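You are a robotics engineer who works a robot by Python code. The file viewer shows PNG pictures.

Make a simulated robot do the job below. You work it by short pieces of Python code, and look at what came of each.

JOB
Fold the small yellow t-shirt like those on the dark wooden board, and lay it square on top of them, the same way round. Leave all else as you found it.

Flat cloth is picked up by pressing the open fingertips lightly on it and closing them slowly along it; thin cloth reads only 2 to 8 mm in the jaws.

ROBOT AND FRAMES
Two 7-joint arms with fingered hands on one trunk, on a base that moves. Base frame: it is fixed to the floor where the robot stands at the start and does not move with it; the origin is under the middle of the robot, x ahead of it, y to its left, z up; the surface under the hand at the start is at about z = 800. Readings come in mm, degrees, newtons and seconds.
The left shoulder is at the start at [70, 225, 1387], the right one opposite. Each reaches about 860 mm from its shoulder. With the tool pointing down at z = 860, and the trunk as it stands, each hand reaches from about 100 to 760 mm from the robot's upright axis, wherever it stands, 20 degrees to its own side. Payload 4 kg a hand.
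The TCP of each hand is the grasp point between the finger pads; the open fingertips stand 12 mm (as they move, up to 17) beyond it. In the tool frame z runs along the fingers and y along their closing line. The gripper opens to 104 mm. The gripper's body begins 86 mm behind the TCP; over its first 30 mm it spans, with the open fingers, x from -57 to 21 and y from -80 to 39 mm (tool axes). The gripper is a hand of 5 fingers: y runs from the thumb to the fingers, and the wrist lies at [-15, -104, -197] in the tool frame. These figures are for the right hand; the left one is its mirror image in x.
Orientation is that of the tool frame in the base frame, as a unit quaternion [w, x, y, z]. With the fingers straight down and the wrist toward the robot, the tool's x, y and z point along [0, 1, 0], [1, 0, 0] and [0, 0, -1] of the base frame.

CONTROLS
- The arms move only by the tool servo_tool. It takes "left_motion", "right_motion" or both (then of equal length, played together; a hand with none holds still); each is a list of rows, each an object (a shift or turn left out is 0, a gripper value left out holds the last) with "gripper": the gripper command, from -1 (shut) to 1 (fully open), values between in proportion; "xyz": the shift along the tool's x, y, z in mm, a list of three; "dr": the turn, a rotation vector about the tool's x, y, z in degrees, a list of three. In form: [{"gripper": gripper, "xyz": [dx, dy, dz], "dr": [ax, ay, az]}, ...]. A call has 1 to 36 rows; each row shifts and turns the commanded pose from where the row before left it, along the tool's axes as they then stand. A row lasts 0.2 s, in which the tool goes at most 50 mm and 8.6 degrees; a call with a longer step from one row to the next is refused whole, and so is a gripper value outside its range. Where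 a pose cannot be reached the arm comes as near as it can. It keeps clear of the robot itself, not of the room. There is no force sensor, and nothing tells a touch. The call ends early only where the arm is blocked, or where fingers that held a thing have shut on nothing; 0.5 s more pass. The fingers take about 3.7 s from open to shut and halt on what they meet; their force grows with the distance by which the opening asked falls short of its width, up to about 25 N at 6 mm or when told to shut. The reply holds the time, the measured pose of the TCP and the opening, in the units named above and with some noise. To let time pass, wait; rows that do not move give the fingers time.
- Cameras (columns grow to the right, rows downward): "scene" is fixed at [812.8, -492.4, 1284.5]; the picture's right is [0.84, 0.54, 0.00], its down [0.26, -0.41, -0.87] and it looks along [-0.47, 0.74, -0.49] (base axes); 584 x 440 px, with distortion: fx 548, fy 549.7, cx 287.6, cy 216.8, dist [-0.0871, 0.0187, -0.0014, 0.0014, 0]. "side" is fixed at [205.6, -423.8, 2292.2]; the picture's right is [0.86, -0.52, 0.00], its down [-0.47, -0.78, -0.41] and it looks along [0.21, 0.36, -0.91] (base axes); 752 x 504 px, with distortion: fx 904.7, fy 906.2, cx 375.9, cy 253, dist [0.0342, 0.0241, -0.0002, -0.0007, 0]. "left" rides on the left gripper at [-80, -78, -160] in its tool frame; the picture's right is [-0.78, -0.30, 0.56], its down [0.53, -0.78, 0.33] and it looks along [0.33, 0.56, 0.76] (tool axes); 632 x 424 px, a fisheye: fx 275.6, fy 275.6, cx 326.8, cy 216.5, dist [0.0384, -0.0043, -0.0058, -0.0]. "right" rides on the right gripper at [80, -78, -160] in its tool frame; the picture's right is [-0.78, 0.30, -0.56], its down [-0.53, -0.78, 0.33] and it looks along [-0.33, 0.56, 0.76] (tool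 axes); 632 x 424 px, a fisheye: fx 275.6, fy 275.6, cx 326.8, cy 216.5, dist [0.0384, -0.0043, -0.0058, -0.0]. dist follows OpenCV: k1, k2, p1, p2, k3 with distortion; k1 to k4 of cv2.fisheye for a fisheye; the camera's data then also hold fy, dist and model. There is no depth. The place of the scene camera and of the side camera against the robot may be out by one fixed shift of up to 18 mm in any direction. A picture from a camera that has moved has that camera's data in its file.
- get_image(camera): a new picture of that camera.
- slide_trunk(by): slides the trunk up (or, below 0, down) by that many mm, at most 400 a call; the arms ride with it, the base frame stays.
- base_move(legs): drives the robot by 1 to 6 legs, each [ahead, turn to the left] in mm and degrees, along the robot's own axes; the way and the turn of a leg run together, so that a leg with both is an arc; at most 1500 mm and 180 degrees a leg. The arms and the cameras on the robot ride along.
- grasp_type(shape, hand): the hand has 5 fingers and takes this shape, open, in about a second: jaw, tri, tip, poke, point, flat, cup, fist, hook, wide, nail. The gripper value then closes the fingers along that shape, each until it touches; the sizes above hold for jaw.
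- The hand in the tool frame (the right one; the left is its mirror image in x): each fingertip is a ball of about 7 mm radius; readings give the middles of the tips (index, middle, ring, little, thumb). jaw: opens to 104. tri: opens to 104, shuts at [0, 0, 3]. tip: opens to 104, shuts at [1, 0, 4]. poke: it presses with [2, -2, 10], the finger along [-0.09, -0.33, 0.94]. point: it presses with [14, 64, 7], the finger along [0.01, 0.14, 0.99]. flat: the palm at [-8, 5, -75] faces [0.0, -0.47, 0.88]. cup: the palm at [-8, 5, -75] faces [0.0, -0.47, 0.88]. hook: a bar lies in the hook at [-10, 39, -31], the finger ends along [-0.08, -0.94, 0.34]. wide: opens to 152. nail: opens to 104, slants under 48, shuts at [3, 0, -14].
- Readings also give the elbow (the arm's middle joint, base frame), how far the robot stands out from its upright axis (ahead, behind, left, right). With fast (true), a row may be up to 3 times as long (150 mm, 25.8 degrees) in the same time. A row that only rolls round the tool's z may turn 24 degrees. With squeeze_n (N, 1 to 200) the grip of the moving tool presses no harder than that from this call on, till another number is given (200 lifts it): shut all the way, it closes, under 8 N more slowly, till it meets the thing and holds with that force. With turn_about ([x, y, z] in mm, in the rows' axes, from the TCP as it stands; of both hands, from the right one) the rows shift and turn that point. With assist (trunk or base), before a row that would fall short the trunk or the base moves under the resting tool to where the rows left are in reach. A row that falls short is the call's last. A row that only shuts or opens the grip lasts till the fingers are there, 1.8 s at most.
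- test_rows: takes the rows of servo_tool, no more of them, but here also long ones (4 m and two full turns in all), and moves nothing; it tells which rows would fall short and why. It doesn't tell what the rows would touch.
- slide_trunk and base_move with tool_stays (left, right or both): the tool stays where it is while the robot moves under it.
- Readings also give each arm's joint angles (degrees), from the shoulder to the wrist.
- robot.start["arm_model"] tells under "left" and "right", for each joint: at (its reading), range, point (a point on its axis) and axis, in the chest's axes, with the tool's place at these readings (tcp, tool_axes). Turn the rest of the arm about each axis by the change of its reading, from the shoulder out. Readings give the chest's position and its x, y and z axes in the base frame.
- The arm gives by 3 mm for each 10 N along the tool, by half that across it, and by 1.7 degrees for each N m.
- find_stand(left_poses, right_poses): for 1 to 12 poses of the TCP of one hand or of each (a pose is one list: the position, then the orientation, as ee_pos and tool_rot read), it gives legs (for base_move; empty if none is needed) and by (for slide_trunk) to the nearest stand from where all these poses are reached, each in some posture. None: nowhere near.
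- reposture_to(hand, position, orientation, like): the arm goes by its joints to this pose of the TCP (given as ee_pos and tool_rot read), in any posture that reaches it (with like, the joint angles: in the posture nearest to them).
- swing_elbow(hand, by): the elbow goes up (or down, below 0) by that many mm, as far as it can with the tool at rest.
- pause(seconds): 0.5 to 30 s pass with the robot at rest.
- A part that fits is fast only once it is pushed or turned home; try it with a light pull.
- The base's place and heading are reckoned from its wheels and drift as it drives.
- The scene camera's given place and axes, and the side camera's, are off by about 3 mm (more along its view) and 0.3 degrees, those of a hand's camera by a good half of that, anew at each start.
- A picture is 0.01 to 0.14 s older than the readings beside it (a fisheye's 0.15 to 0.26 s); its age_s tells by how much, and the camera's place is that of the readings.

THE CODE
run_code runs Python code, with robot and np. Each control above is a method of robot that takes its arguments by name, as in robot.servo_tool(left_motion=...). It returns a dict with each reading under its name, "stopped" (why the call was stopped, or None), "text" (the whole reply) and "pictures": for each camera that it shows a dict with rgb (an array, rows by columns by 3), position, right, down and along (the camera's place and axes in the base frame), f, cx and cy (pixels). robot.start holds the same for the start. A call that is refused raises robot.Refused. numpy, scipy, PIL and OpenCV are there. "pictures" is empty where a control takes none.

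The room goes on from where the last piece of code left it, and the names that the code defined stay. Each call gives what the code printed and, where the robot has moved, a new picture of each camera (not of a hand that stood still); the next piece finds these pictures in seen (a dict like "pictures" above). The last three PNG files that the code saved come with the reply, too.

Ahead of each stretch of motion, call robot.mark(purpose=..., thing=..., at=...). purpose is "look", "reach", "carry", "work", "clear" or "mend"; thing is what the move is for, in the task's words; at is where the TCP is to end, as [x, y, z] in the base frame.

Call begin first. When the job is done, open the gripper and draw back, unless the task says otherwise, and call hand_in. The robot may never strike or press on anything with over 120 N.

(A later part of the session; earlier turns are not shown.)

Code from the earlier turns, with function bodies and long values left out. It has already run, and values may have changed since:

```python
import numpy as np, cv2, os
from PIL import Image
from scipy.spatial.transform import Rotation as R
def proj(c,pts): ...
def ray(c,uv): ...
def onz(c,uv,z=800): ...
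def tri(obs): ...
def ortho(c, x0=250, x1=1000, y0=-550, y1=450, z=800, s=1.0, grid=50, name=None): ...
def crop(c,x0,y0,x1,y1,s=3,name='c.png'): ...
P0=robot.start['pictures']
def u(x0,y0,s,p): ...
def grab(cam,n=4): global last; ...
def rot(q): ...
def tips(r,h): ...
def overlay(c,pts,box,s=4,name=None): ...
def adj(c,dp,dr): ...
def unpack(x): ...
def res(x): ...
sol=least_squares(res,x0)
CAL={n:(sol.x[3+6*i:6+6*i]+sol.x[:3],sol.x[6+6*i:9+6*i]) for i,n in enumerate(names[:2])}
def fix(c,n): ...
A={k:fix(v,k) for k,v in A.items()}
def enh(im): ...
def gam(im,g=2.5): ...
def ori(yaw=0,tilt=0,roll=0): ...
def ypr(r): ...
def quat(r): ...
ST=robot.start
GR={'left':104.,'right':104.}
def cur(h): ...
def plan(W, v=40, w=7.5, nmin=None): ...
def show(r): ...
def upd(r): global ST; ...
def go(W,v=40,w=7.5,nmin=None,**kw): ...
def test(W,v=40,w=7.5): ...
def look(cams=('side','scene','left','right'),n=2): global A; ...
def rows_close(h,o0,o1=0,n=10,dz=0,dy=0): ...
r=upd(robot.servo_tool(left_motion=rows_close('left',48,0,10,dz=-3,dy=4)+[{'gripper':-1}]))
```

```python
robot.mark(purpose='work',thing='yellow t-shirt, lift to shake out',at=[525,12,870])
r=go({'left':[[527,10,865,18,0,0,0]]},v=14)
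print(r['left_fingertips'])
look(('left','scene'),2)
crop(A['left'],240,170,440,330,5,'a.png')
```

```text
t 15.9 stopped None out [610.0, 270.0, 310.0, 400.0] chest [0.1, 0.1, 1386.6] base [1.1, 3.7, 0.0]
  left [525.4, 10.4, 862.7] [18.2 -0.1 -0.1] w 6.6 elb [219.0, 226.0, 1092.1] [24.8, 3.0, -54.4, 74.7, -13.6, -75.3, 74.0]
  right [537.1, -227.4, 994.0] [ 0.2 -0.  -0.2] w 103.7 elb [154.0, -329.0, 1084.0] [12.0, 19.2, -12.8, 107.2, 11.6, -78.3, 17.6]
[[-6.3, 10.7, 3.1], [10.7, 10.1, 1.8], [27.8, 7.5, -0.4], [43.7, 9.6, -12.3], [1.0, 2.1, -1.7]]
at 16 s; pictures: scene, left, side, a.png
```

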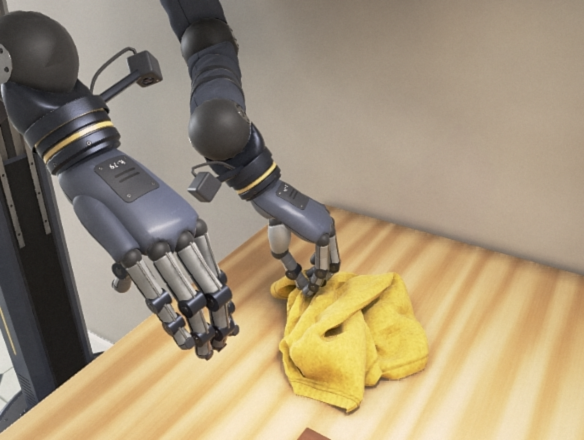

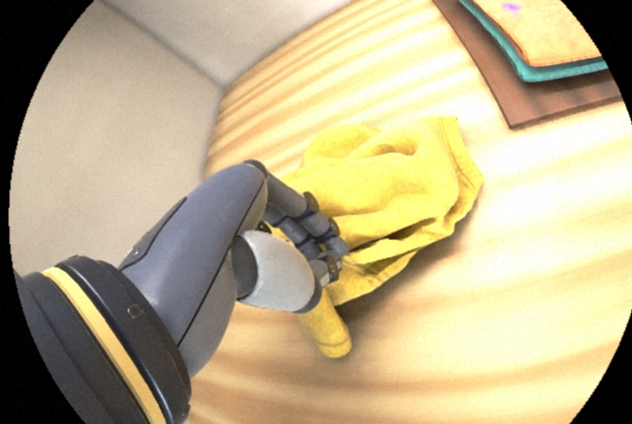

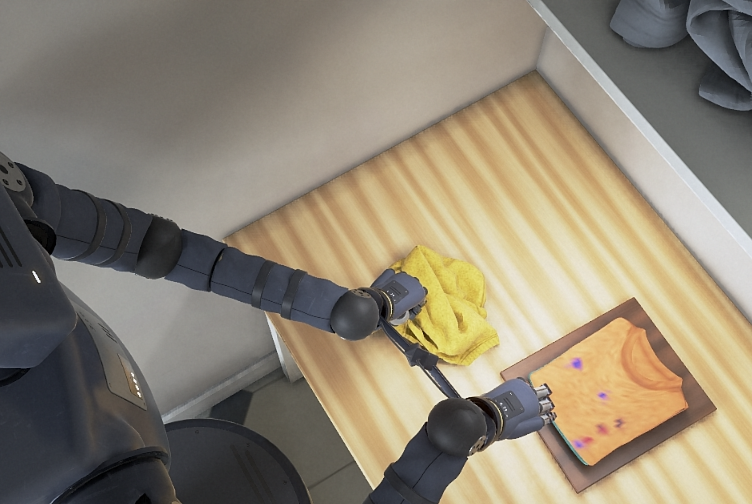

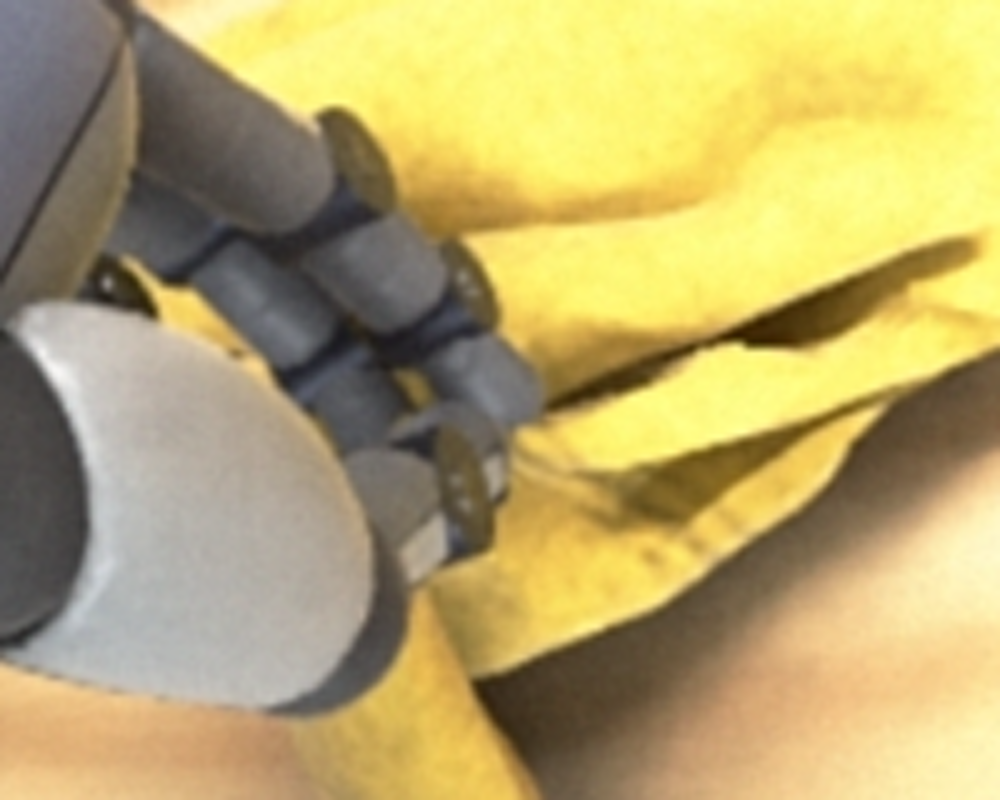

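```python
robot.mark(purpose='work',thing='yellow t-shirt, lift to shake out',at=[545,50,1040])
r=go({'left':[[545,50,1040,0,15,0,0]]},v=25)
print(r['left_fingertips'])
```

```text
t 17.9 stopped stopped in row 6 (left hand): the arm was blocked; the commanded pose is now the measured one out [610.0, 270.0, 340.0, 400.0] chest [-0.3, -1.5, 1386.8] base [1.1, 3.7, 0.0]
  left [534.3, 26.0, 943.8] [ 9.4  6.7 -0.3] w 4.5 elb [221.0, 270.0, 1096.0] [25.4, 10.6, -54.3, 92.7, -12.2, -79.1, 64.8]
  right [536.8, -228.5, 993.6] [ 0.2 -0.   0. ] w 103.7 elb [154.0, -329.0, 1085.0] [12.0, 19.2, -12.8, 107.2, 11.6, -78.2, 17.6]
time_s: 17.9
left_ee_pos: [534.3, 26.0, 943.8]
left_tool_rot: [0.04, 0.646, 0.761, 0.043]
left_gripper_width: 4.5
left_shape: jaw
left_fingertips: [[-6.6, 11.6, 4.2], [10.9, 10.3, 3.7], [28.2, 6.4, -0.3], [42.9, 8.4, -12.0], [0.9, 4.0, -0.8]]
left_joint angles: [25.4, 10.6, -54.3, 92.7, -12.2, -79.1, 64.8]
left_elbow: [221.0, 270.0, 1096.0]
right_ee_pos: [536.8, -228.5, 993.6]
right_tool_rot: [0.0, 0.706, 0.708, 0.0]
right_gripper_width: 103.7
right_shape: jaw
right_fingertips: [[5.4, 57.3, 3.2], [-10.6, 58.5, 3.3], [-28.0, 59.6, 0.4], [-42.5, 56.7, -19.3], [0.4, -59.2, 1.9]]
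right_joint angles: [12.0, 19.2, -12.8, 107.2, 11.6, -78.2, 17.6]
right_elbow: [154.0, -329.0, 1085.0]
left joints allow a turn about the tool's z of: [220.0, -40.0]
trunk travel left (down, up): [-882.0, 58.0]
robot x, y, heading: [1.1, 3.7, 0.0]
stands out: [610.0, 270.0, 340.0, 400.0]
chest position: [-0.3, -1.5, 1386.8]
chest axes: [[1.0, -0.0001, 0.0002], [0.0001, 1.0, 0.0012], [-0.0002, -0.0012, 1.0]]
stopped in row 6 (left hand): the arm was blocked; the commanded pose is now the measured one
[[-6.6, 11.6, 4.2], [10.9, 10.3, 3.7], [28.2, 6.4, -0.3], [42.9, 8.4, -12.0], [0.9, 4.0, -0.8]]
at 18 s; pictures: scene, left, side
```

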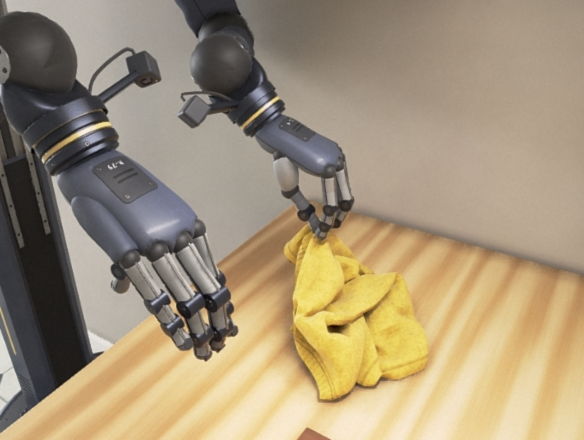

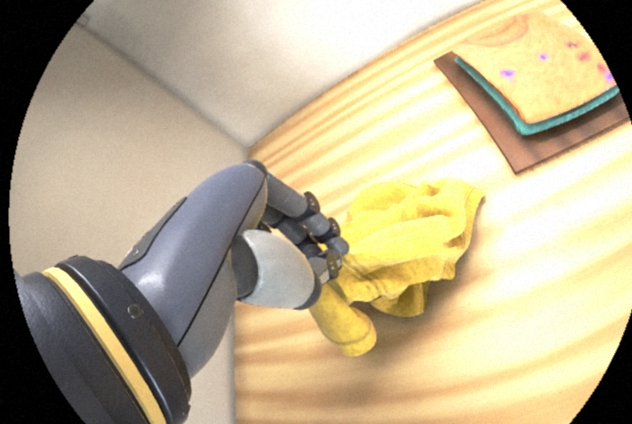

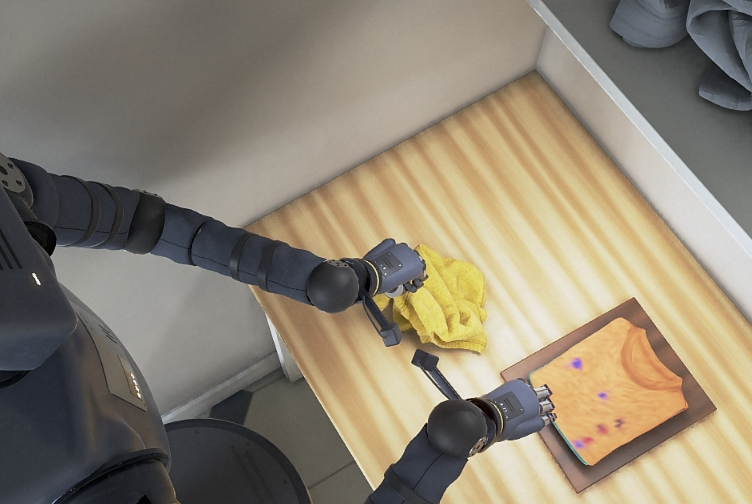

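```python
AM=robot.start['arm_model']
def fk(h,q,chest=None):
    m=AM[h];Rm=np.eye(3);t=np.zeros(3);P=[];Z=[]
    for i in range(7):
        p=Rm@np.array(m['point'][i])+t;a=Rm@np.array(m['axis'][i]);a/=np.linalg.norm(a);P.append(p);Z.append(a)
        Ri=R.from_rotvec(a*np.radians(q[i]-m['at'][i])).as_matrix()
        Rm=Ri@Rm;t=Ri@(t-p)+p
    tcp=Rm@np.array(m['tcp'])+t;Rt=Rm@np.array(m['tool_axes']).T
    cp,cR=chest if chest is not None else (np.array(ST['chest position']),np.array(ST['chest axes']).T)
    return cR@tcp+cp,cR@Rt,np.array(P)@cR.T+cp,np.array(Z)@cR.T
def ikstep(h,q,pos,Rt,chest=None,it=6,null=None):
    q=np.array(q,float)
    for k in range(it):
        p,Rm,Pj,Z=fk(h,q,chest)
        e=np.r_[(pos-p)/300,R.from_matrix(Rt@Rm.T).as_rotvec()]
        J=np.vstack([np.cross(Z,p-Pj).T/300,Z.T])
        Ji=J.T@np.linalg.inv(J@J.T+1e-4*np.eye(6))
        dq=Ji@e
        if null is not None and k==0: dq+=(np.eye(7)-Ji@J)@null
        q+=np.degrees(dq)
    return q,np.linalg.norm(fk(h,q,chest)[0]-pos)
q=np.array(ST['left_joint angles']);p,Rm,Pj,Z=fk('left',q);print(p.round(),Pj[3].round())
for i in range(12):
    q,e=ikstep('left',q,p,Rm,null=np.array([0,0,.35,0,0,0,0]));print(q.round(),fk('left',q)[2][3].round())
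# check prediction on the last lift
q=np.array([24.8, 3.0, -54.4, 74.7, -13.6, -75.3, 74.0])
for s in np.linspace(0,1,8):
    q,e=ikstep('left',q,np.array([525.4,10.4,862.7])*(1-s)+s*np.array([534.3,26,943.8]),ori(18.2-8.8*s,6.7*s).as_matrix())
print('pred',q.round(1),fk('left',q)[2][3].round())
print('thing right',onz(P0['right'],[(422,350),(425,340)],0).round(),'table right edge',onz(P0['right'],[(415,345),(405,410),(428,180)],800).round())
crop(P0['scene'],0,100,200,440,3,'a.png')
```

```text
[534.  26. 944.] [ 221.  269. 1097.]
[ 21.   7. -48.  93. -16. -78.  59.] [ 200.  249. 1084.]
[ 17.   3. -42.  93. -20. -76.  53.] [ 180.  228. 1076.]
[ 13.  -1. -36.  93. -24. -73.  47.] [ 161.  204. 1070.]
[ 10.  -6. -31.  93. -28. -71.  42.] [ 145.  179. 1068.]
[  8. -11. -25.  93. -31. -68.  36.] [ 131.  153. 1070.]
[  6. -16. -20.  93. -34. -65.  31.] [ 119.  127. 1075.]
[  4. -21. -15.  93. -37. -62.  26.] [ 109.  101. 1083.]
[  3. -26. -11.  93. -39. -58.  21.] [ 102.   75. 1094.]
[  2. -31.  -6.  93. -42. -54.  16.] [  98.   50. 1107.]
[  1. -37.  -0.  93. -44. -51.  10.] [  96.   26. 1123.]
[  2. -42.   5.  93. -45. -46.   5.] [  97.    3. 1142.]
[  3. -48.  12.  93. -46. -42.  -1.] [ 100.  -17. 1163.]
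pred [ 26.1  10.8 -55.2  92.5 -11.9 -79.5  65.5] [ 224.  269. 1098.]
thing right [[  854. -1617.     0.]
 [  927. -1630.     0.]] table right edge [[ 584. -574.  800.]
 [ 457. -587.  800.]
 [1009. -543.  800.]]
at 18 s; pictures: a.png
```

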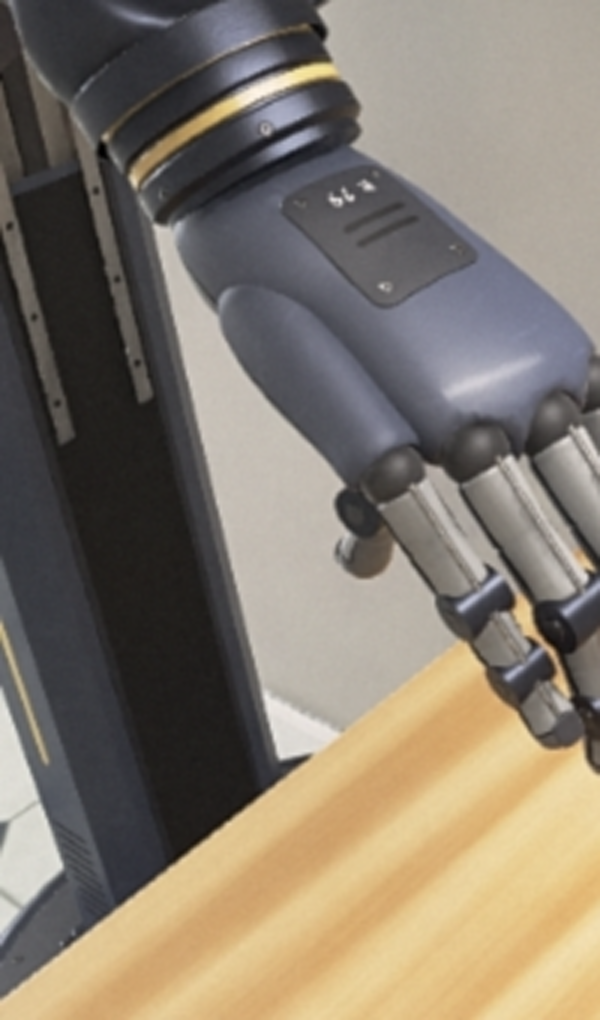

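```python
robot.mark(purpose='mend',thing='left elbow away from the wall',at=[534,26,944])
r=upd(robot.swing_elbow(hand='left',by=-25))
def predict(W,v=40,w=7.5,q0=None,verbose=True,chest=None):
    rows=plan(W,v,w);out={}
    for h in W:
        q=np.array(ST[h+'_joint angles'] if q0 is None else q0[h]);c=cur(h);p=c[:3].copy();Rm=ori(*c[3:6]);E=[];Qs=[];er=0;Ws=[]
        for row in rows[h+'_motion']:
            p=p+Rm.apply(row['xyz']);Rm=Rm*R.from_rotvec(np.radians(row['dr']))
            q,e=ikstep(h,q,p,Rm.as_matrix(),chest,it=3);Pj=fk(h,q,chest)[2];E.append(Pj[3]);Ws.append(Pj[5]);Qs.append(q);er=max(er,e)
        E=np.array(E);Qs=np.array(Qs);rg=np.array(AM[h]['range'])
        mg=np.minimum(Qs-rg[:,0],rg[:,1]-Qs).min(0)
        out[h]=dict(E=E,Q=Qs,err=er,W=np.array(Ws))
        if verbose: print(h,'n',len(E),'elbow y',E[:,1].min().round(),E[:,1].max().round(),'zmin',E[:,2].min().round(),'end',E[-1].round(),'q',Qs[-1].round(),'margin',mg.round(),'err',round(er,1))
    return out
for tgt in ([560,60,1150,0,30,0,0],[560,60,1150,-10,45,0,0],[580,80,1250,-10,60,0,0],[580,80,1250,0,45,0,0],[580,160,1300,0,60,0,0]):
    print(tgt);predict({'left':[tgt]})
```

```text
t 19.4 stopped None out [610.0, 270.0, 310.0, 400.0] chest [0.5, 0.5, 1387.0] base [1.1, 3.7, 0.0]
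  left [534.4, 28.0, 943.4] [ 9.4  6.6 -0.5] w 4.5 elb [175.0, 223.0, 1074.0] [15.9, 1.9, -40.1, 92.8, -21.4, -75.1, 51.4]
  right [537.4, -227.1, 993.7] [ 0.2 -0.  -0.2] w 103.7 elb [154.0, -329.0, 1085.0] [12.0, 19.2, -12.8, 107.2, 11.6, -78.2, 17.6]
[560, 60, 1150, 0, 30, 0, 0]
left n 6 elbow y 233.0 273.0 zmin 1074.0 end [ 210.  273. 1091.] q [ 23.  10. -39. 120. -20. -79.  40.] margin [ 82.  27. 106.  24. 142.  36. 122.] err 0.0
[560, 60, 1150, -10, 45, 0, 0]
left n 6 elbow y 241.0 331.0 zmin 1073.0 end [ 172.  331. 1091.] q [ 16.  21. -41. 121. -26. -54.  48.] margin [ 81.  28. 104.  23. 138.  41. 122.] err 0.0
[580, 80, 1250, -10, 60, 0, 0]
left n 8 elbow y 239.0 344.0 zmin 1073.0 end [ 194.  344. 1104.] q [ 21.  23. -37. 125. -31. -48.  52.] margin [ 81.  28. 105.  19. 133.  41. 120.] err 0.0
[580, 80, 1250, 0, 45, 0, 0]
left n 8 elbow y 233.0 287.0 zmin 1074.0 end [ 237.  287. 1108.] q [ 28.  13. -37. 125. -23. -75.  39.] margin [ 82.  27. 106.  19. 138.  37. 122.] err 0.0
[580, 160, 1300, 0, 60, 0, 0]
left n 10 elbow y 239.0 368.0 zmin 1073.0 end [ 203.  368. 1119.] q [ 23.  27. -29. 131. -25. -59.  47.] margin [ 81.  28. 107.  13. 137.  39. 122.] err 0.0
at 19 s; pictures: scene, side
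```

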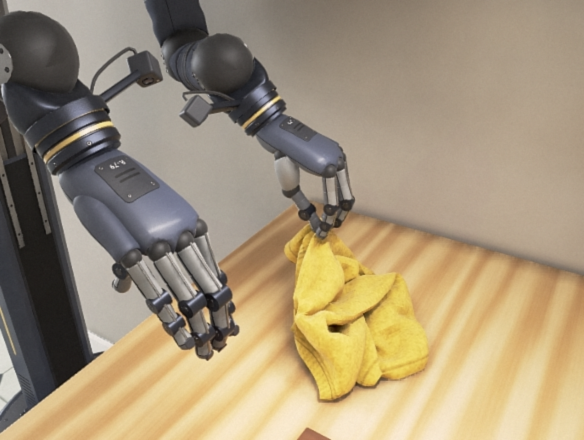

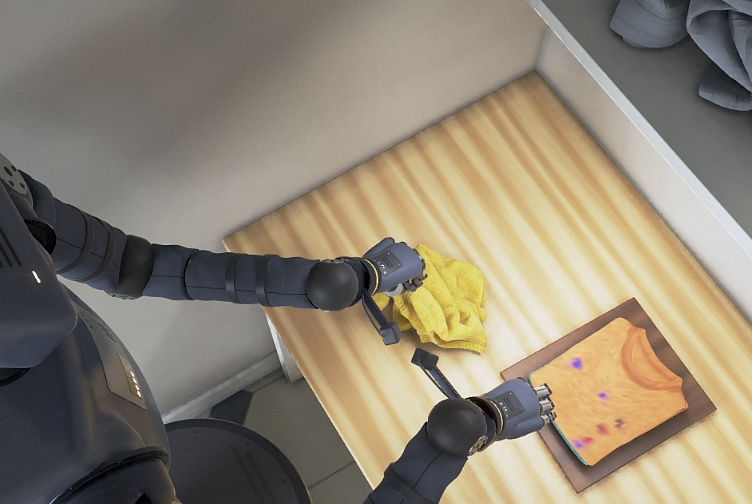

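```python
def simbase(legs,stay=('left',)):
    x,y,th=ST['robot x, y, heading'];q={h:np.array(ST[h+'_joint angles']) for h in stay};log=[]
    cz=ST['chest position'][2]
    T={h:fk(h,q[h])[:2] for h in stay}
    for a,t in legs:
        for i in range(10):
            th+=t/20;x+=a/10*np.cos(np.radians(th));y+=a/10*np.sin(np.radians(th));th+=t/20
            ch=(np.array([x,y,cz]),R.from_euler('z',th,degrees=True).as_matrix())
            for h in stay:
                q[h],e=ikstep(h,q[h],*T[h],ch);log.append((h,fk(h,q[h],ch)[2][3],e,q[h]))
        for l in log[-len(stay):]: print(round(x),round(y),round(th),l[0],l[1].round(),round(l[2],1),l[3].round())
    print('max elbow y',max(l[1][1] for l in log).round())
    return q,ch
q,ch=simbase([[20,-45],[105,0],[25,55]],('left','right'))
for tgt in ([560,60,1150,10,30,0,0],[600,80,1250,10,45,0,0],[640,160,1300,10,60,0,0]):
    predict({'left':[tgt]},q0=q,chest=ch)
```

```text
19 -4 -45 left [ 256.  295. 1117.] 0.0 [-27.  28.  -2. 126. -17. -81.  73.]
19 -4 -45 right [ 127. -262. 1143.] 0.0 [ 35. -19. -45.  66.  10. -66.   5.]
93 -78 -45 left [ 256.  289. 1185.] 0.0 [-51.  27.   3. 135. -24. -71.  81.]
93 -78 -45 right [ 143. -304. 1098.] 0.0 [ 21. -15. -53.  87.   1. -75.  12.]
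116 -85 10 left [ 162.  202. 1061.] 0.0 [  2.  11. -44. 113. -21. -75.  46.]
116 -85 10 right [ 201. -416. 1081.] 0.0 [-12.  21. -15. 133.  -3. -84.  34.]
max elbow y 296.0
left n 6 elbow y 206.0 213.0 zmin 1062.0 end [ 206.  212. 1068.] q [ 10.  12. -44. 136. -30. -85.  38.] margin [ 68.  35. 103.   8. 134.  30. 127.] err 0.0
left n 8 elbow y 207.0 221.0 zmin 1062.0 end [ 259.  221. 1085.] q [ 20.  11. -40. 138. -31. -81.  35.] margin [ 68.  34. 103.   6. 133.  34. 127.] err 0.0
left n 10 elbow y 213.0 295.0 zmin 1063.0 end [ 242.  295. 1107.] q [ 20.  24. -29. 135. -26. -60.  44.] margin [ 68.  36. 104.   9. 136.  40. 126.] err 0.0
at 19 s; pictures: none, as the robot has not moved
```

```python
def simbase(legs,q,verbose=True):
    x,y,th=ST['robot x, y, heading'];q=dict(q);log=[];stay=list(q)
    cz=ST['chest position'][2]
    T={h:fk(h,q[h])[:2] for h in stay}
    for a,t in legs:
        for i in range(10):
            th+=t/20;x+=a/10*np.cos(np.radians(th));y+=a/10*np.sin(np.radians(th));th+=t/20
            ch=(np.array([x,y,cz]),R.from_euler('z',th,degrees=True).as_matrix())
            for h in stay:
                q[h],e=ikstep(h,q[h],*T[h],ch);log.append((h,fk(h,q[h],ch)[2][3],e,q[h]))
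        if verbose:
            for l in log[-len(stay):]: print('  ',round(x),round(y),round(th),l[0],l[1].round(),round(l[2],1),l[3].round())
    print('  max elbow y',max(l[1][1] for l in log).round())
    return q,ch
for tgt in ([620,0,1020,10,10,0,0],[620,-10,1020,0,10,0,0]):
    o=predict({'left':[tgt]})
    for legs in ([[20,-45],[105,0],[10,55]],[[10,-35],[140,0],[10,45]]):
        simbase(legs,{'left':o['left']['Q'][-1]})
```

```text
left n 3 elbow y 182.0 210.0 zmin 1084.0 end [ 251.  182. 1114.] q [ 31.  -5. -38.  82. -20. -77.  48.] margin [ 87.  18. 108.  54. 143.  38. 122.] err 0.0
   19 -4 -45 left [ 317.  234. 1096.] 0.0 [ -9.  28.   4. 124. -12. -90.  59.]
   93 -78 -45 left [ 306.  237. 1128.] 0.0 [-33.  26.  13. 138. -12. -84.  62.]
   103 -81 10 left [ 254.  167. 1080.] 0.0 [ 19.   1. -44. 103. -18. -82.  43.]
  max elbow y 238.0
   10 1 -35 left [ 305.  220. 1084.] 0.0 [  5.  23.  -9. 115. -16. -89.  55.]
   125 -80 -35 left [ 316.  237. 1105.] 0.0 [-22.  26.  -3. 138. -18. -89.  60.]
   135 -82 10 left [ 260.  168. 1071.] 0.0 [ 15.   2. -44. 109. -21. -84.  43.]
  max elbow y 237.0
left n 4 elbow y 198.0 218.0 zmin 1081.0 end [ 254.  198. 1114.] q [ 31.  -2. -39.  83. -12. -73.  41.] margin [ 86.  21. 107.  53. 145.  40. 123.] err 0.0
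   19 -4 -45 left [ 325.  259. 1111.] 0.0 [-12.  32.   4. 124.  -5. -83.  56.]
   93 -78 -45 left [ 312.  260. 1148.] 0.0 [-37.  30.  15. 139.  -6. -76.  59.]
   103 -81 10 left [ 257.  186. 1083.] 0.0 [ 20.   4. -44. 104. -10. -77.  37.]
  max elbow y 261.0
   10 1 -35 left [ 312.  243. 1093.] 0.0 [  4.  27. -10. 116.  -8. -83.  51.]
   125 -80 -35 left [ 323.  260. 1121.] 0.0 [-25.  31.  -2. 139. -12. -81.  57.]
   135 -82 10 left [ 263.  187. 1073.] 0.0 [ 16.   5. -45. 110. -12. -79.  36.]
  max elbow y 260.0
at 19 s; pictures: none, as the robot has not moved
```

```python
robot.mark(purpose='work',thing='yellow t-shirt, lift to shake out',at=[625,5,1040])
r=go({'left':[[625,5,1040,10,10,0,0]]},v=25)
q,ch=simbase([[20,-45],[105,0],[10,55]],{h:np.array(ST[h+'_joint angles']) for h in('left','right')})
```

```text
t 21.1 stopped None out [670.0, 270.0, 310.0, 400.0] chest [0.3, -0.1, 1386.5] base [1.1, 3.7, 0.0]
  left [625.4, 4.6, 1040.4] [10.1  9.9  0.1] w 4.5 elb [274.0, 202.0, 1127.0] [35.5, -1.7, -42.2, 83.0, -14.4, -81.3, 51.5]
  right [537.2, -227.5, 993.7] [ 0.2 -0.  -0.2] w 103.7 elb [154.0, -329.0, 1084.0] [12.0, 19.2, -12.8, 107.2, 11.6, -78.3, 17.6]
   19 -4 -45 left [ 354.  260. 1123.] 0.0 [ -8.  37.   1. 125.  -6. -94.  65.]
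   19 -4 -45 right [ 126. -262. 1142.] 0.0 [ 35. -19. -45.  66.  10. -66.   5.]
   93 -78 -45 left [ 345.  264. 1156.] 0.0 [-34.  35.  14. 141.  -7. -89.  69.]
   93 -78 -45 right [ 143. -304. 1097.] 0.0 [ 21. -15. -53.  87.   1. -75.  12.]
   103 -81 10 left [ 282.  194. 1095.] 0.0 [ 26.   5. -48. 104. -13. -86.  48.]
   103 -81 10 right [ 197. -411. 1079.] 0.0 [-10.  22. -14. 131.  -1. -84.  33.]
  max elbow y 265.0
at 21 s; pictures: scene, left, side
```

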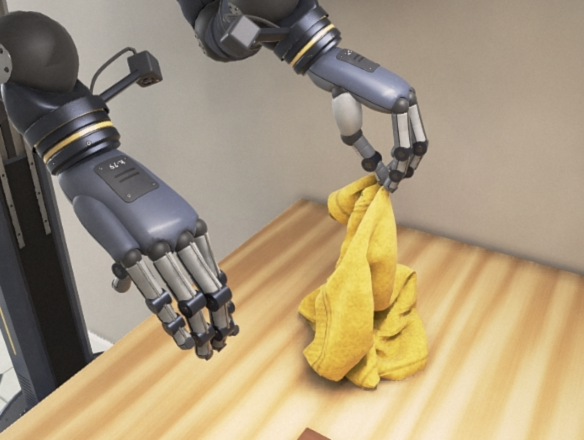

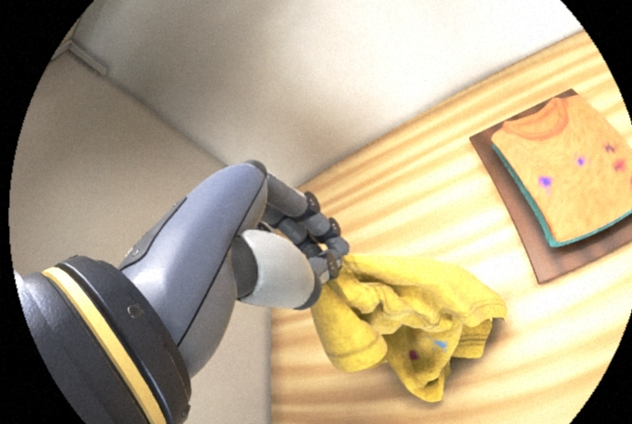

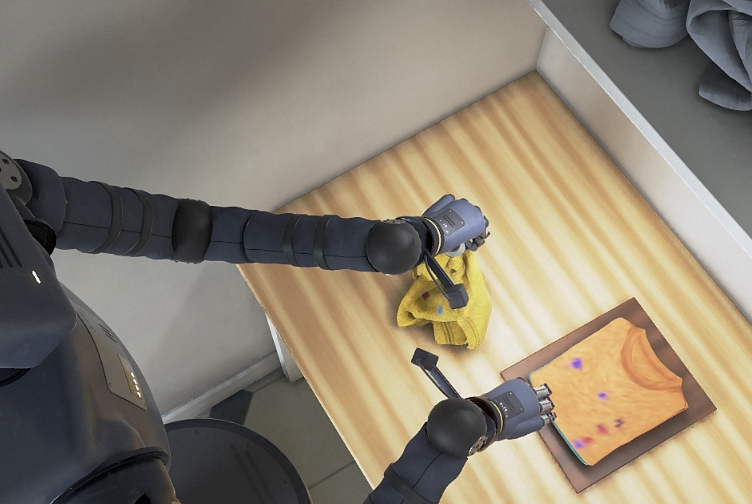

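```python
robot.mark(purpose='mend',thing='stand clear of the wall',at=[625,5,1040])
r=upd(robot.swing_elbow(hand='left',by=-12))
legs=[[20,-42],[112,0],[10,52]]
q,ch=simbase(legs,{h:np.array(ST[h+'_joint angles']) for h in('left','right')})
```

```text
t 22.7 stopped None out [670.0, 270.0, 310.0, 400.0] chest [-0.1, -0.8, 1386.4] base [1.1, 3.7, 0.0]
  left [625.1, 3.9, 1040.3] [10.   9.9  0.1] w 4.5 elb [261.0, 184.0, 1119.0] [32.7, -5.1, -37.1, 83.0, -18.6, -79.9, 47.0]
  right [536.8, -228.0, 993.6] [ 0.2 -0.   0. ] w 103.7 elb [154.0, -329.0, 1084.0] [12.0, 19.2, -12.8, 107.2, 11.6, -78.3, 17.6]
   19 -3 -42 left [ 324.  228. 1092.] 0.0 [ -4.  27.   1. 124. -12. -93.  55.]
   19 -3 -42 right [ 128. -268. 1134.] 0.0 [ 34. -15. -44.  70.  10. -67.   6.]
   103 -78 -42 left [ 316.  234. 1117.] 0.0 [-28.  26.  11. 141. -11. -89.  58.]
   103 -78 -42 right [ 147. -311. 1089.] 0.0 [ 20. -12. -52.  92.   1. -77.  13.]
   112 -81 10 left [ 269.  169. 1082.] 0.0 [ 20.   1. -43. 106. -17. -86.  42.]
   112 -81 10 right [ 197. -414. 1081.] 0.0 [-12.  22. -14. 133.  -2. -84.  34.]
  max elbow y 234.0
at 23 s; pictures: scene, side
```

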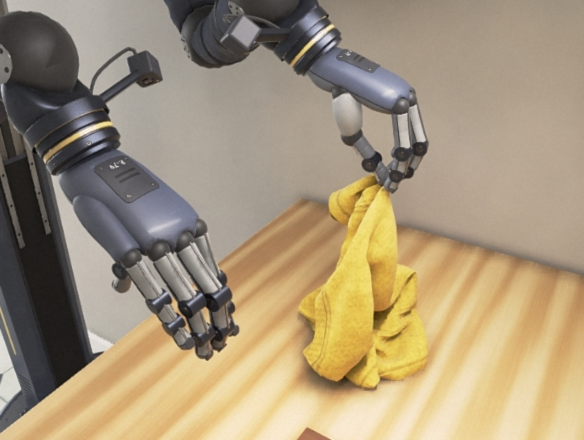

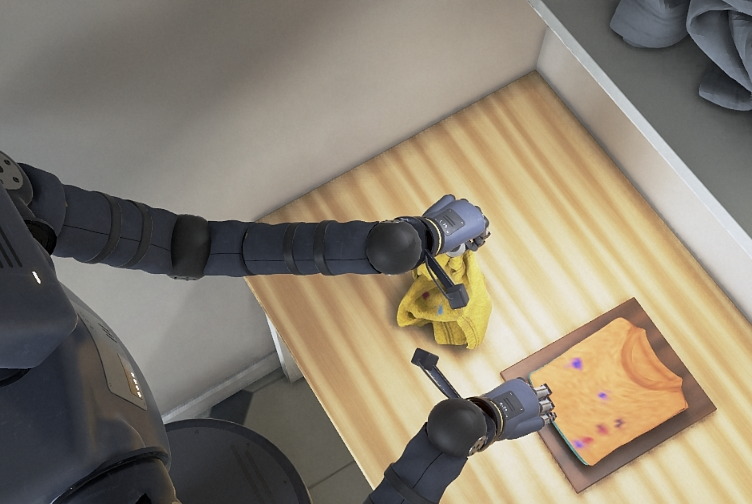

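```python
look(n=3);A1=dict(A)
robot.mark(purpose='mend',thing='stand clear of the wall',at=[625,5,1040])
r=upd(robot.base_move(legs=legs,tool_stays='both'))
print(r['text'][-600:])
look(n=3)
crop(A['left'],300,230,520,424,5,'a.png')
crop(A['right'],0,0,260,260,4,'b.png')
```

```text
t 28.5 stopped None out [640.0, 270.0, 400.0, 310.0] chest [14.6, -4.1, 1386.7] base [15.3, -5.9, -32.2]
  left [625.4, -3.0, 1039.3] [ 9.2  9.7 -0. ] w 4.3 elb [311.0, 207.0, 1083.0] [9.0, 20.4, -10.4, 115.5, -15.1, -91.5, 50.6]
  right [534.8, -233.6, 994.1] [-0.5  0.2  0. ] w 103.7 elb [132.0, -285.0, 1113.0] [30.4, -6.6, -37.4, 80.4, 8.5, -71.5, 8.6]
: [534.8, -233.6, 994.1]
right_tool_rot: [0.001, 0.71, 0.704, 0.001]
right_gripper_width: 103.7
right_shape: jaw
right_fingertips: [[5.4, 57.3, 3.2], [-10.6, 58.5, 3.3], [-28.0, 59.6, 0.4], [-42.5, 56.7, -19.3], [0.4, -59.2, 1.9]]
right_joint angles: [30.4, -6.6, -37.4, 80.4, 8.5, -71.5, 8.6]
right_elbow: [132.0, -285.0, 1113.0]
trunk travel left (down, up): [-882.0, 58.0]
robot x, y, heading: [15.3, -5.9, -32.2]
stands out: [640.0, 270.0, 400.0, 310.0]
chest position: [14.6, -4.1, 1386.7]
chest axes: [[0.846, -0.5331, -0.0001], [0.5331, 0.846, -0.0001], [0.0001, 0.0001, 1.0]]
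cut short: leg 1
at 29 s; pictures: scene, right, left, side, a.png, b.png
```

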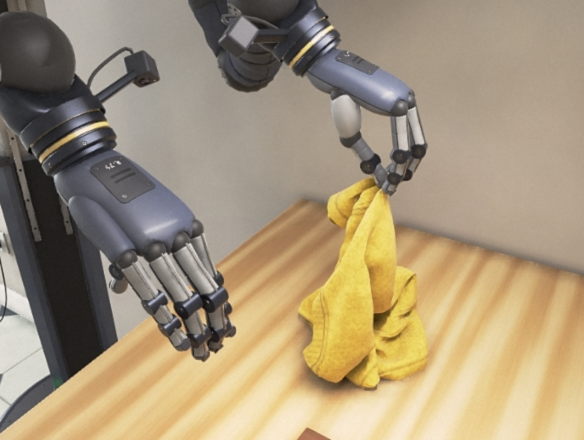

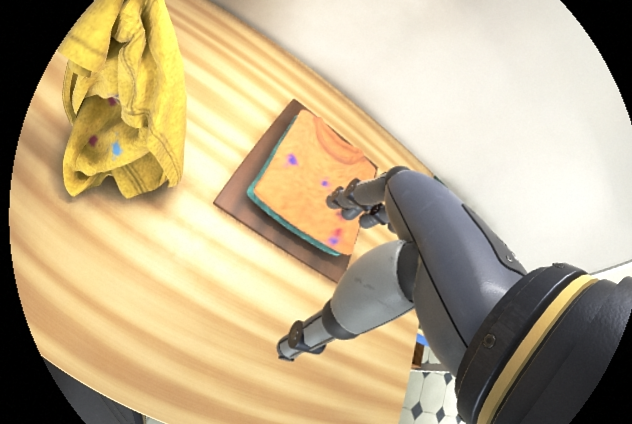

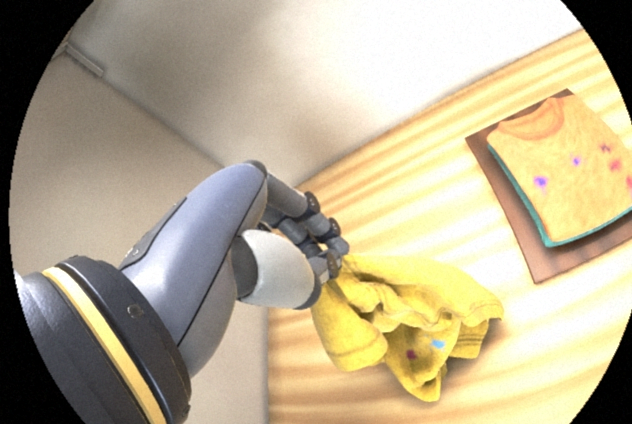

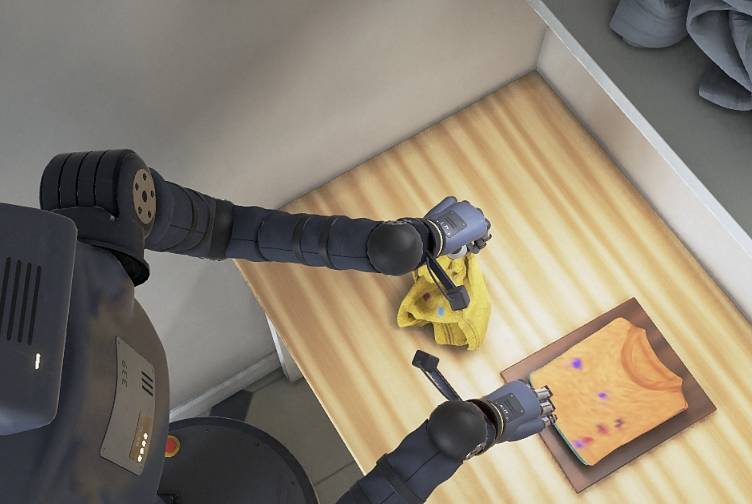

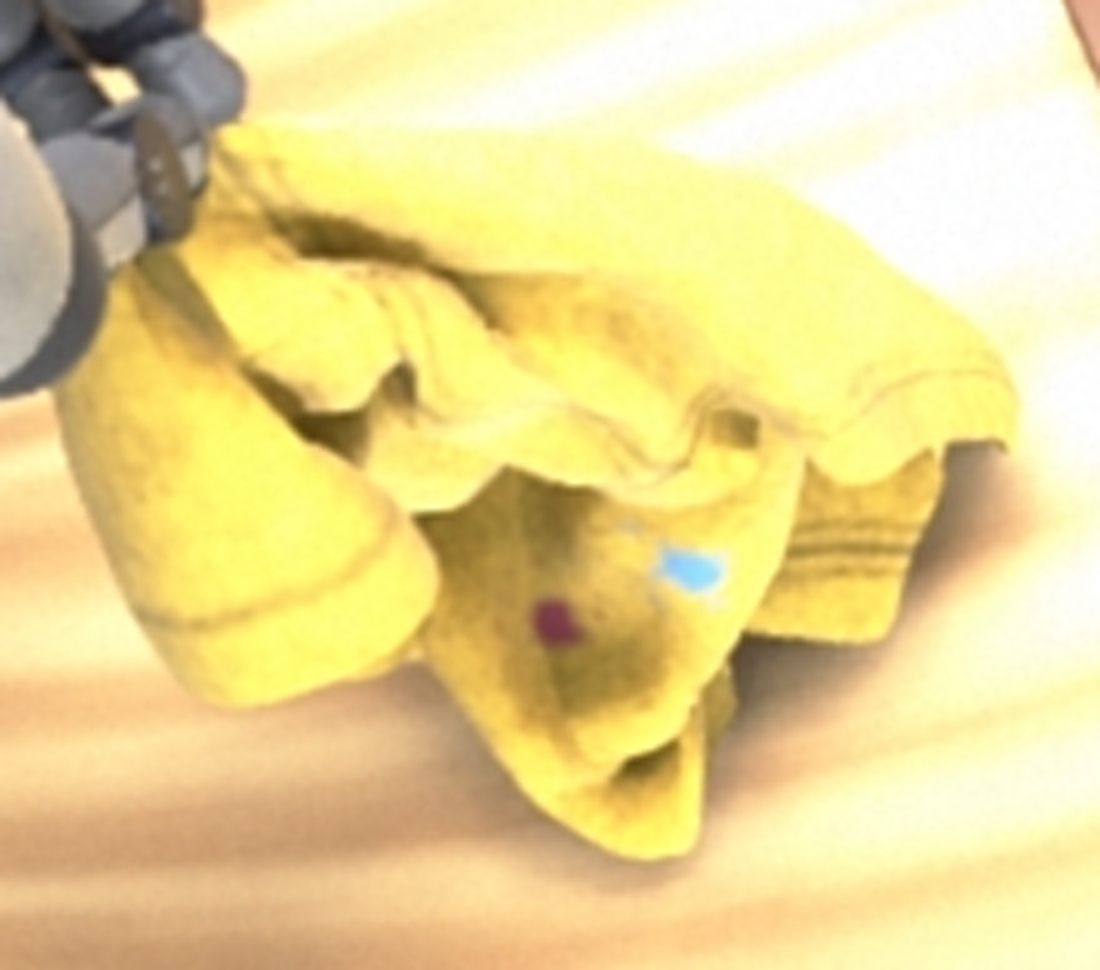

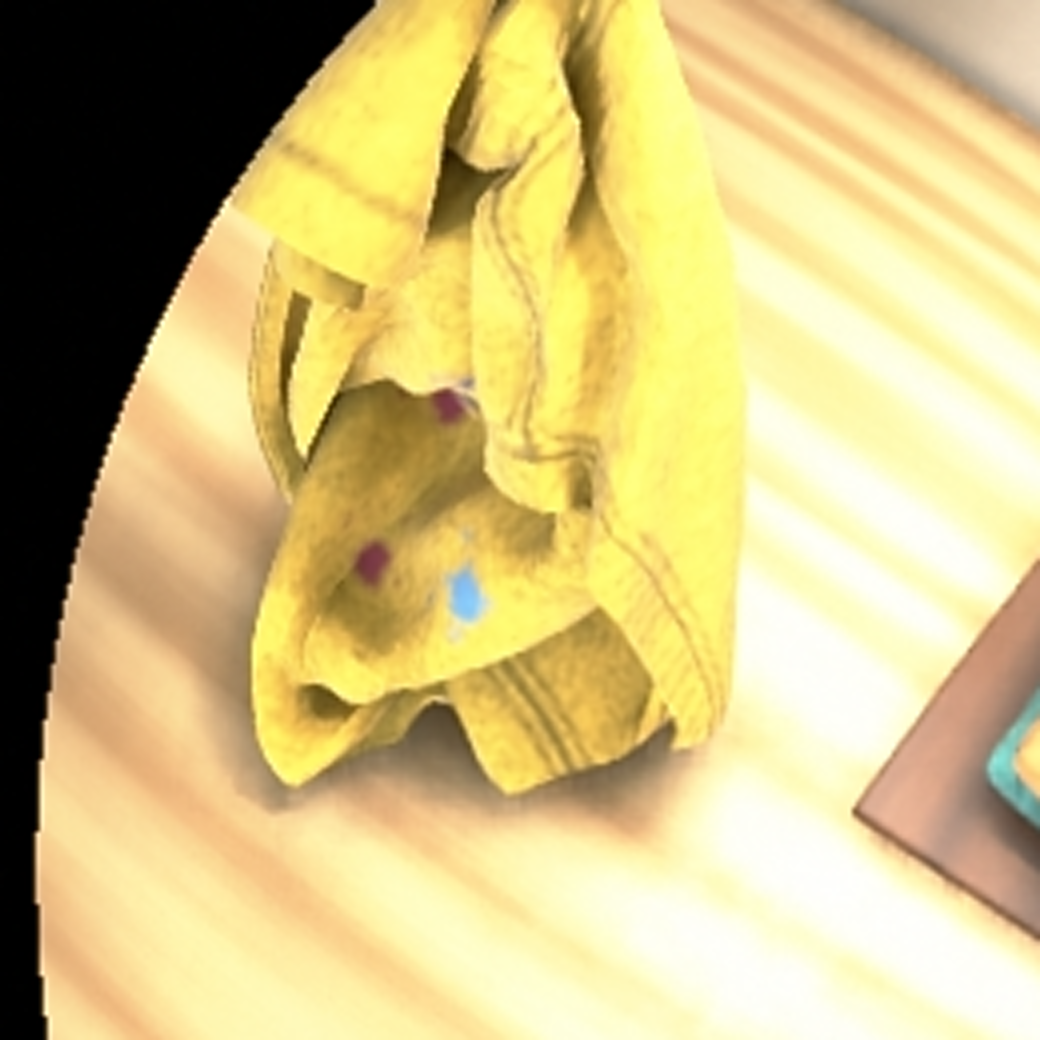

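```python
legs=[[128,0],[6,42]]
q,ch=simbase(legs,{h:np.array(ST[h+'_joint angles']) for h in('left','right')})
robot.mark(purpose='mend',thing='stand clear of the wall',at=[625,0,1040])
r=upd(robot.base_move(legs=legs,tool_stays='both'))
print(r['text'][-100:])
```

```text
124 -74 -32 left [ 325.  222. 1089.] 0.0 [-15.  24.  -6. 138. -17. -93.  54.]
   124 -74 -32 right [ 155. -327. 1070.] 0.0 [ 14.  -2. -45. 106.  -1. -81.  16.]
   129 -75 10 left [ 273.  165. 1076.] 0.0 [ 17.   0. -44. 109. -19. -86.  41.]
   129 -75 10 right [ 190. -414. 1086.] 0.0 [-16.  22. -12. 136.  -3. -83.  34.]
  max elbow y 222.0
t 38.7 stopped None out [550.0, 270.0, 310.0, 410.0] chest [129.5, -73.5, 1386.5] base [129.0, -73.5, 10.2]
  left [625.6, -0.3, 1039.6] [ 9.7  9.6 -0.2] w 4.3 elb [271.0, 163.0, 1076.0] [17.1, -0.7, -43.5, 108.3, -20.0, -86.3, 40.3]
  right [536.2, -231.2, 993.7] [-0.2  0.2  0.1] w 103.7 elb [188.0, -410.0, 1085.0] [-16.8, 21.3, -11.4, 136.0, -2.6, -82.0, 32.5]
.5, 1386.5]
chest axes: [[0.9846, 0.175, -0.0001], [-0.175, 0.9846, 0.0001], [0.0001, -0.0001, 1.0]]
at 39 s; pictures: scene, side
```

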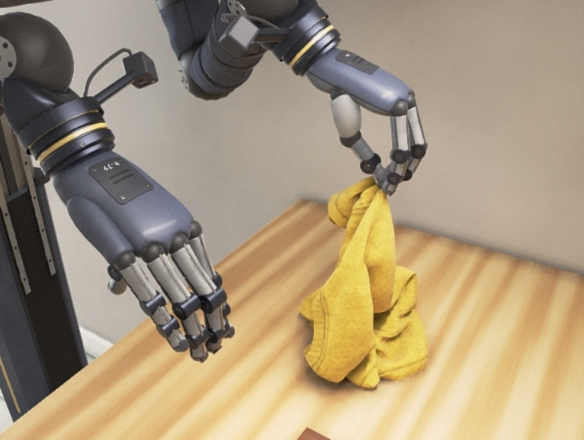

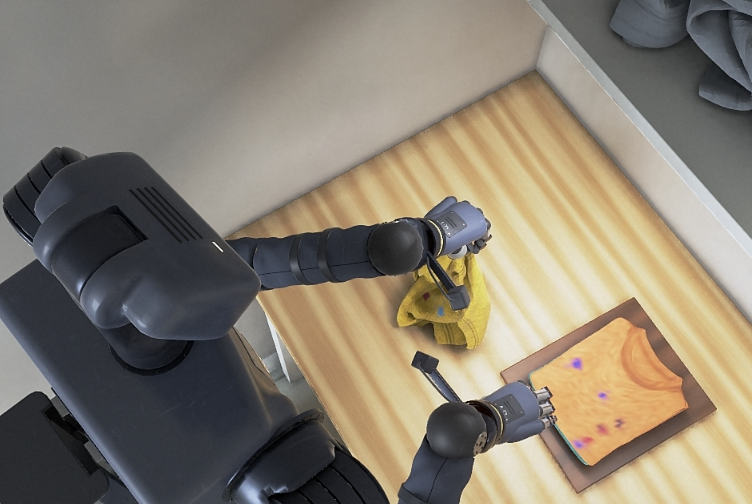

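```python
look(n=3)
def handcal(c,h):
    i=2 if h=='left' else 3
    Rw=rot(ST[h+'_tool_rot'])*rot(robot.start[h+'_tool_rot']).inv()
    return adj(c,Rw.apply(sol.x[3+6*i:6+6*i]),Rw.apply(sol.x[6+6*i:9+6*i]))
def look(cams=('side','scene','left','right'),n=2):
    global A
    A=dict(A)
    for k in cams:
        c=grab(k,n); A[k]=fix(c,k) if k in CAL else handcal(c,k)
look(n=3)
Image.fromarray(np.hstack([ortho(A[k],590,930,-400,-110,z=809.5,s=2) for k in ('side','left','right')])).save('a.png')
T=np.vstack([tips(ST,'left'),tips(ST,'right')])
i1=overlay(A['scene'],T,(90,230,260,380),5); i2=overlay(A['scene'],T,(300,80,470,230),5)
Image.fromarray(np.hstack([i1,i2])).save('b.png')
for tgt in ([650,40,1200,10,40,0,0],[680,60,1280,10,50,0,0],[680,140,1300,10,60,0,0]):
    predict({'left':[tgt]})
```

```text
left n 5 elbow y 170.0 202.0 zmin 1076.0 end [ 289.  202. 1086.] q [ 22.   6. -46. 124. -34. -80.  41.] margin [ 84.  24. 101.  20. 130.  29. 131.] err 0.0
left n 7 elbow y 169.0 211.0 zmin 1077.0 end [ 328.  211. 1107.] q [ 30.   6. -42. 125. -33. -76.  39.] margin [ 84.  23. 103.  19. 131.  29. 132.] err 0.0
left n 8 elbow y 177.0 279.0 zmin 1076.0 end [ 287.  279. 1106.] q [ 25.  19. -34. 129. -31. -61.  44.] margin [ 84.  25. 104.  15. 133.  30. 128.] err 0.0
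at 39 s; pictures: a.png, b.png
```

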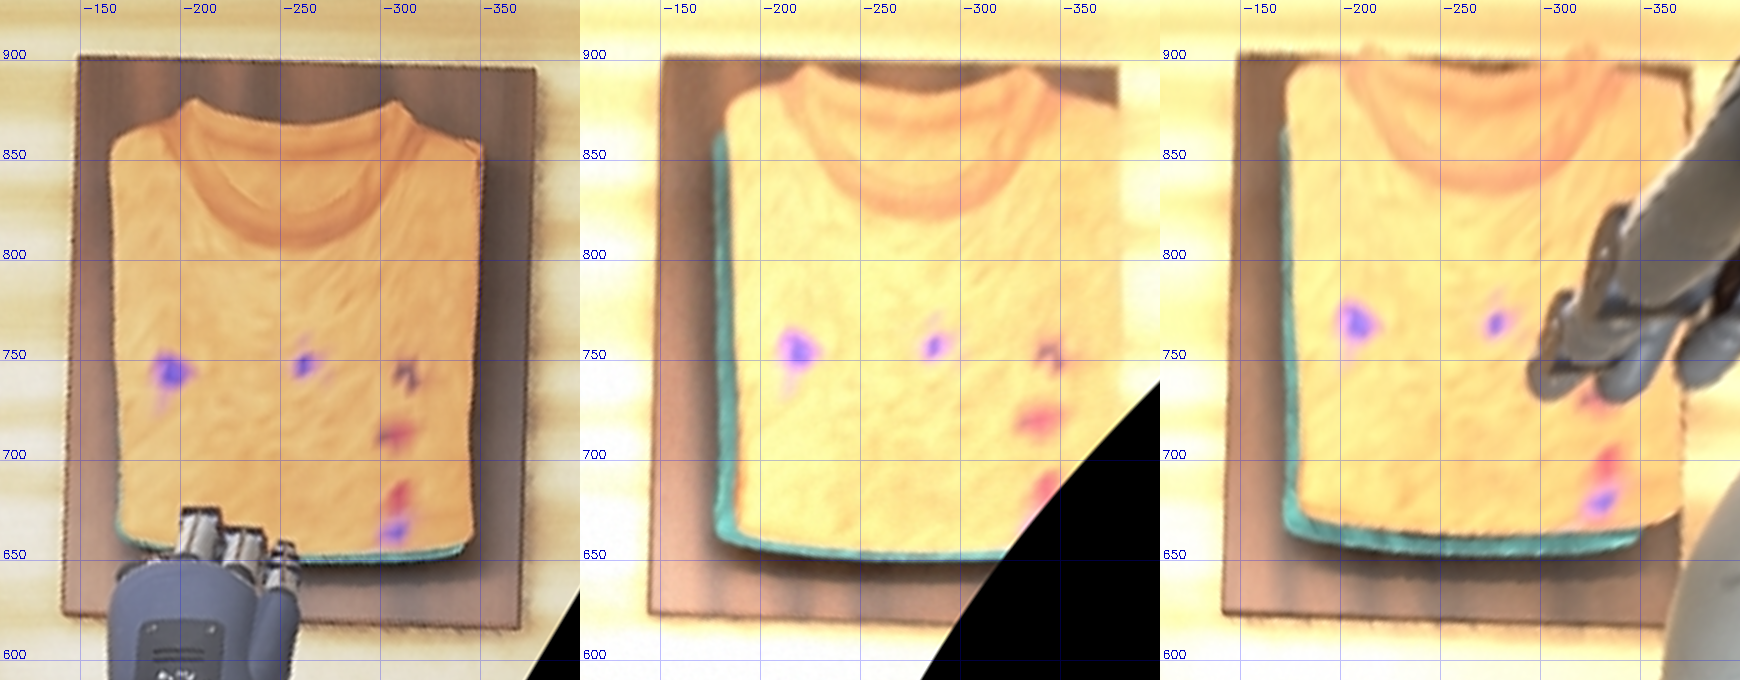

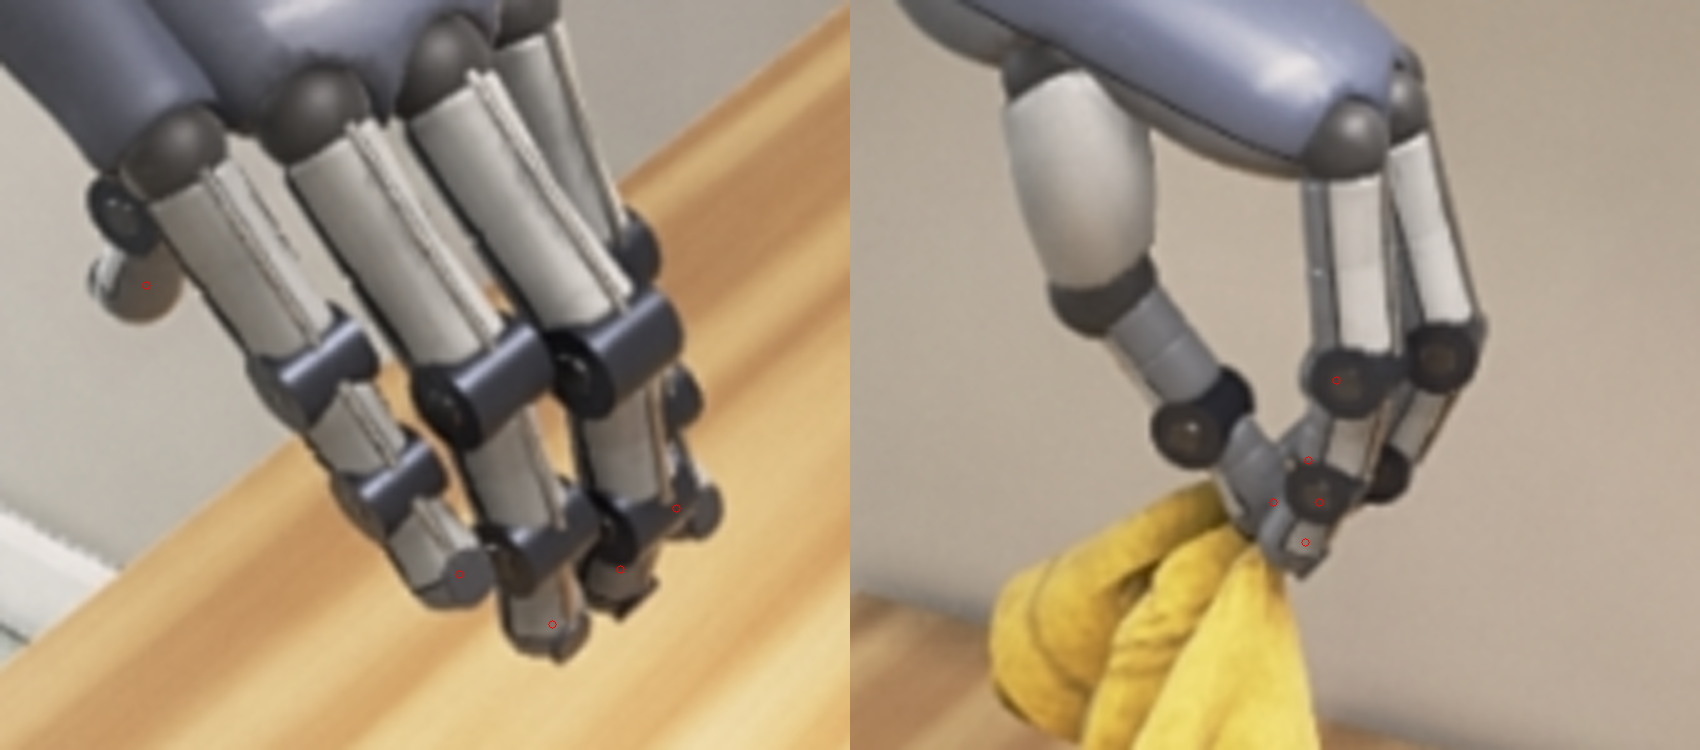

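```python
def safe(W,v=40,w=7.5,lim=255):
    o=predict(W,v,w)
    if 'left' in o: assert o['left']['E'][:,1].max()<lim,'elbow near wall'
    return o
W={'left':[[650,40,1200,10,30,0,0]]};safe(W)
robot.mark(purpose='work',thing='yellow t-shirt, lift to shake out',at=[650,40,1200])
r=go(W,v=28)
look(n=2)
crop(A['left'],280,200,520,424,4,'a.png')
crop(A['right'],0,0,260,260,4,'b.png')
```

```text
left n 5 elbow y 167.0 184.0 zmin 1078.0 end [ 316.  184. 1097.] q [ 26.   2. -42. 123. -25. -90.  35.] margin [ 84.  23. 104.  21. 139.  25. 133.] err 0.0
t 41.0 stopped None out [570.0, 270.0, 320.0, 410.0] chest [129.5, -73.3, 1386.2] base [129.0, -73.5, 10.2]
  left [650.1, 40.3, 1200.6] [ 9.8 30.   0.2] w 4.2 elb [333.0, 213.0, 1110.0] [30.7, 6.2, -46.2, 123.4, -21.5, -92.6, 40.8]
  right [536.2, -231.2, 993.7] [-0.2  0.2  0.1] w 103.7 elb [189.0, -410.0, 1085.0] [-16.8, 21.3, -11.4, 136.0, -2.6, -82.1, 32.5]
at 43 s; pictures: scene, left, side, a.png, b.png
```

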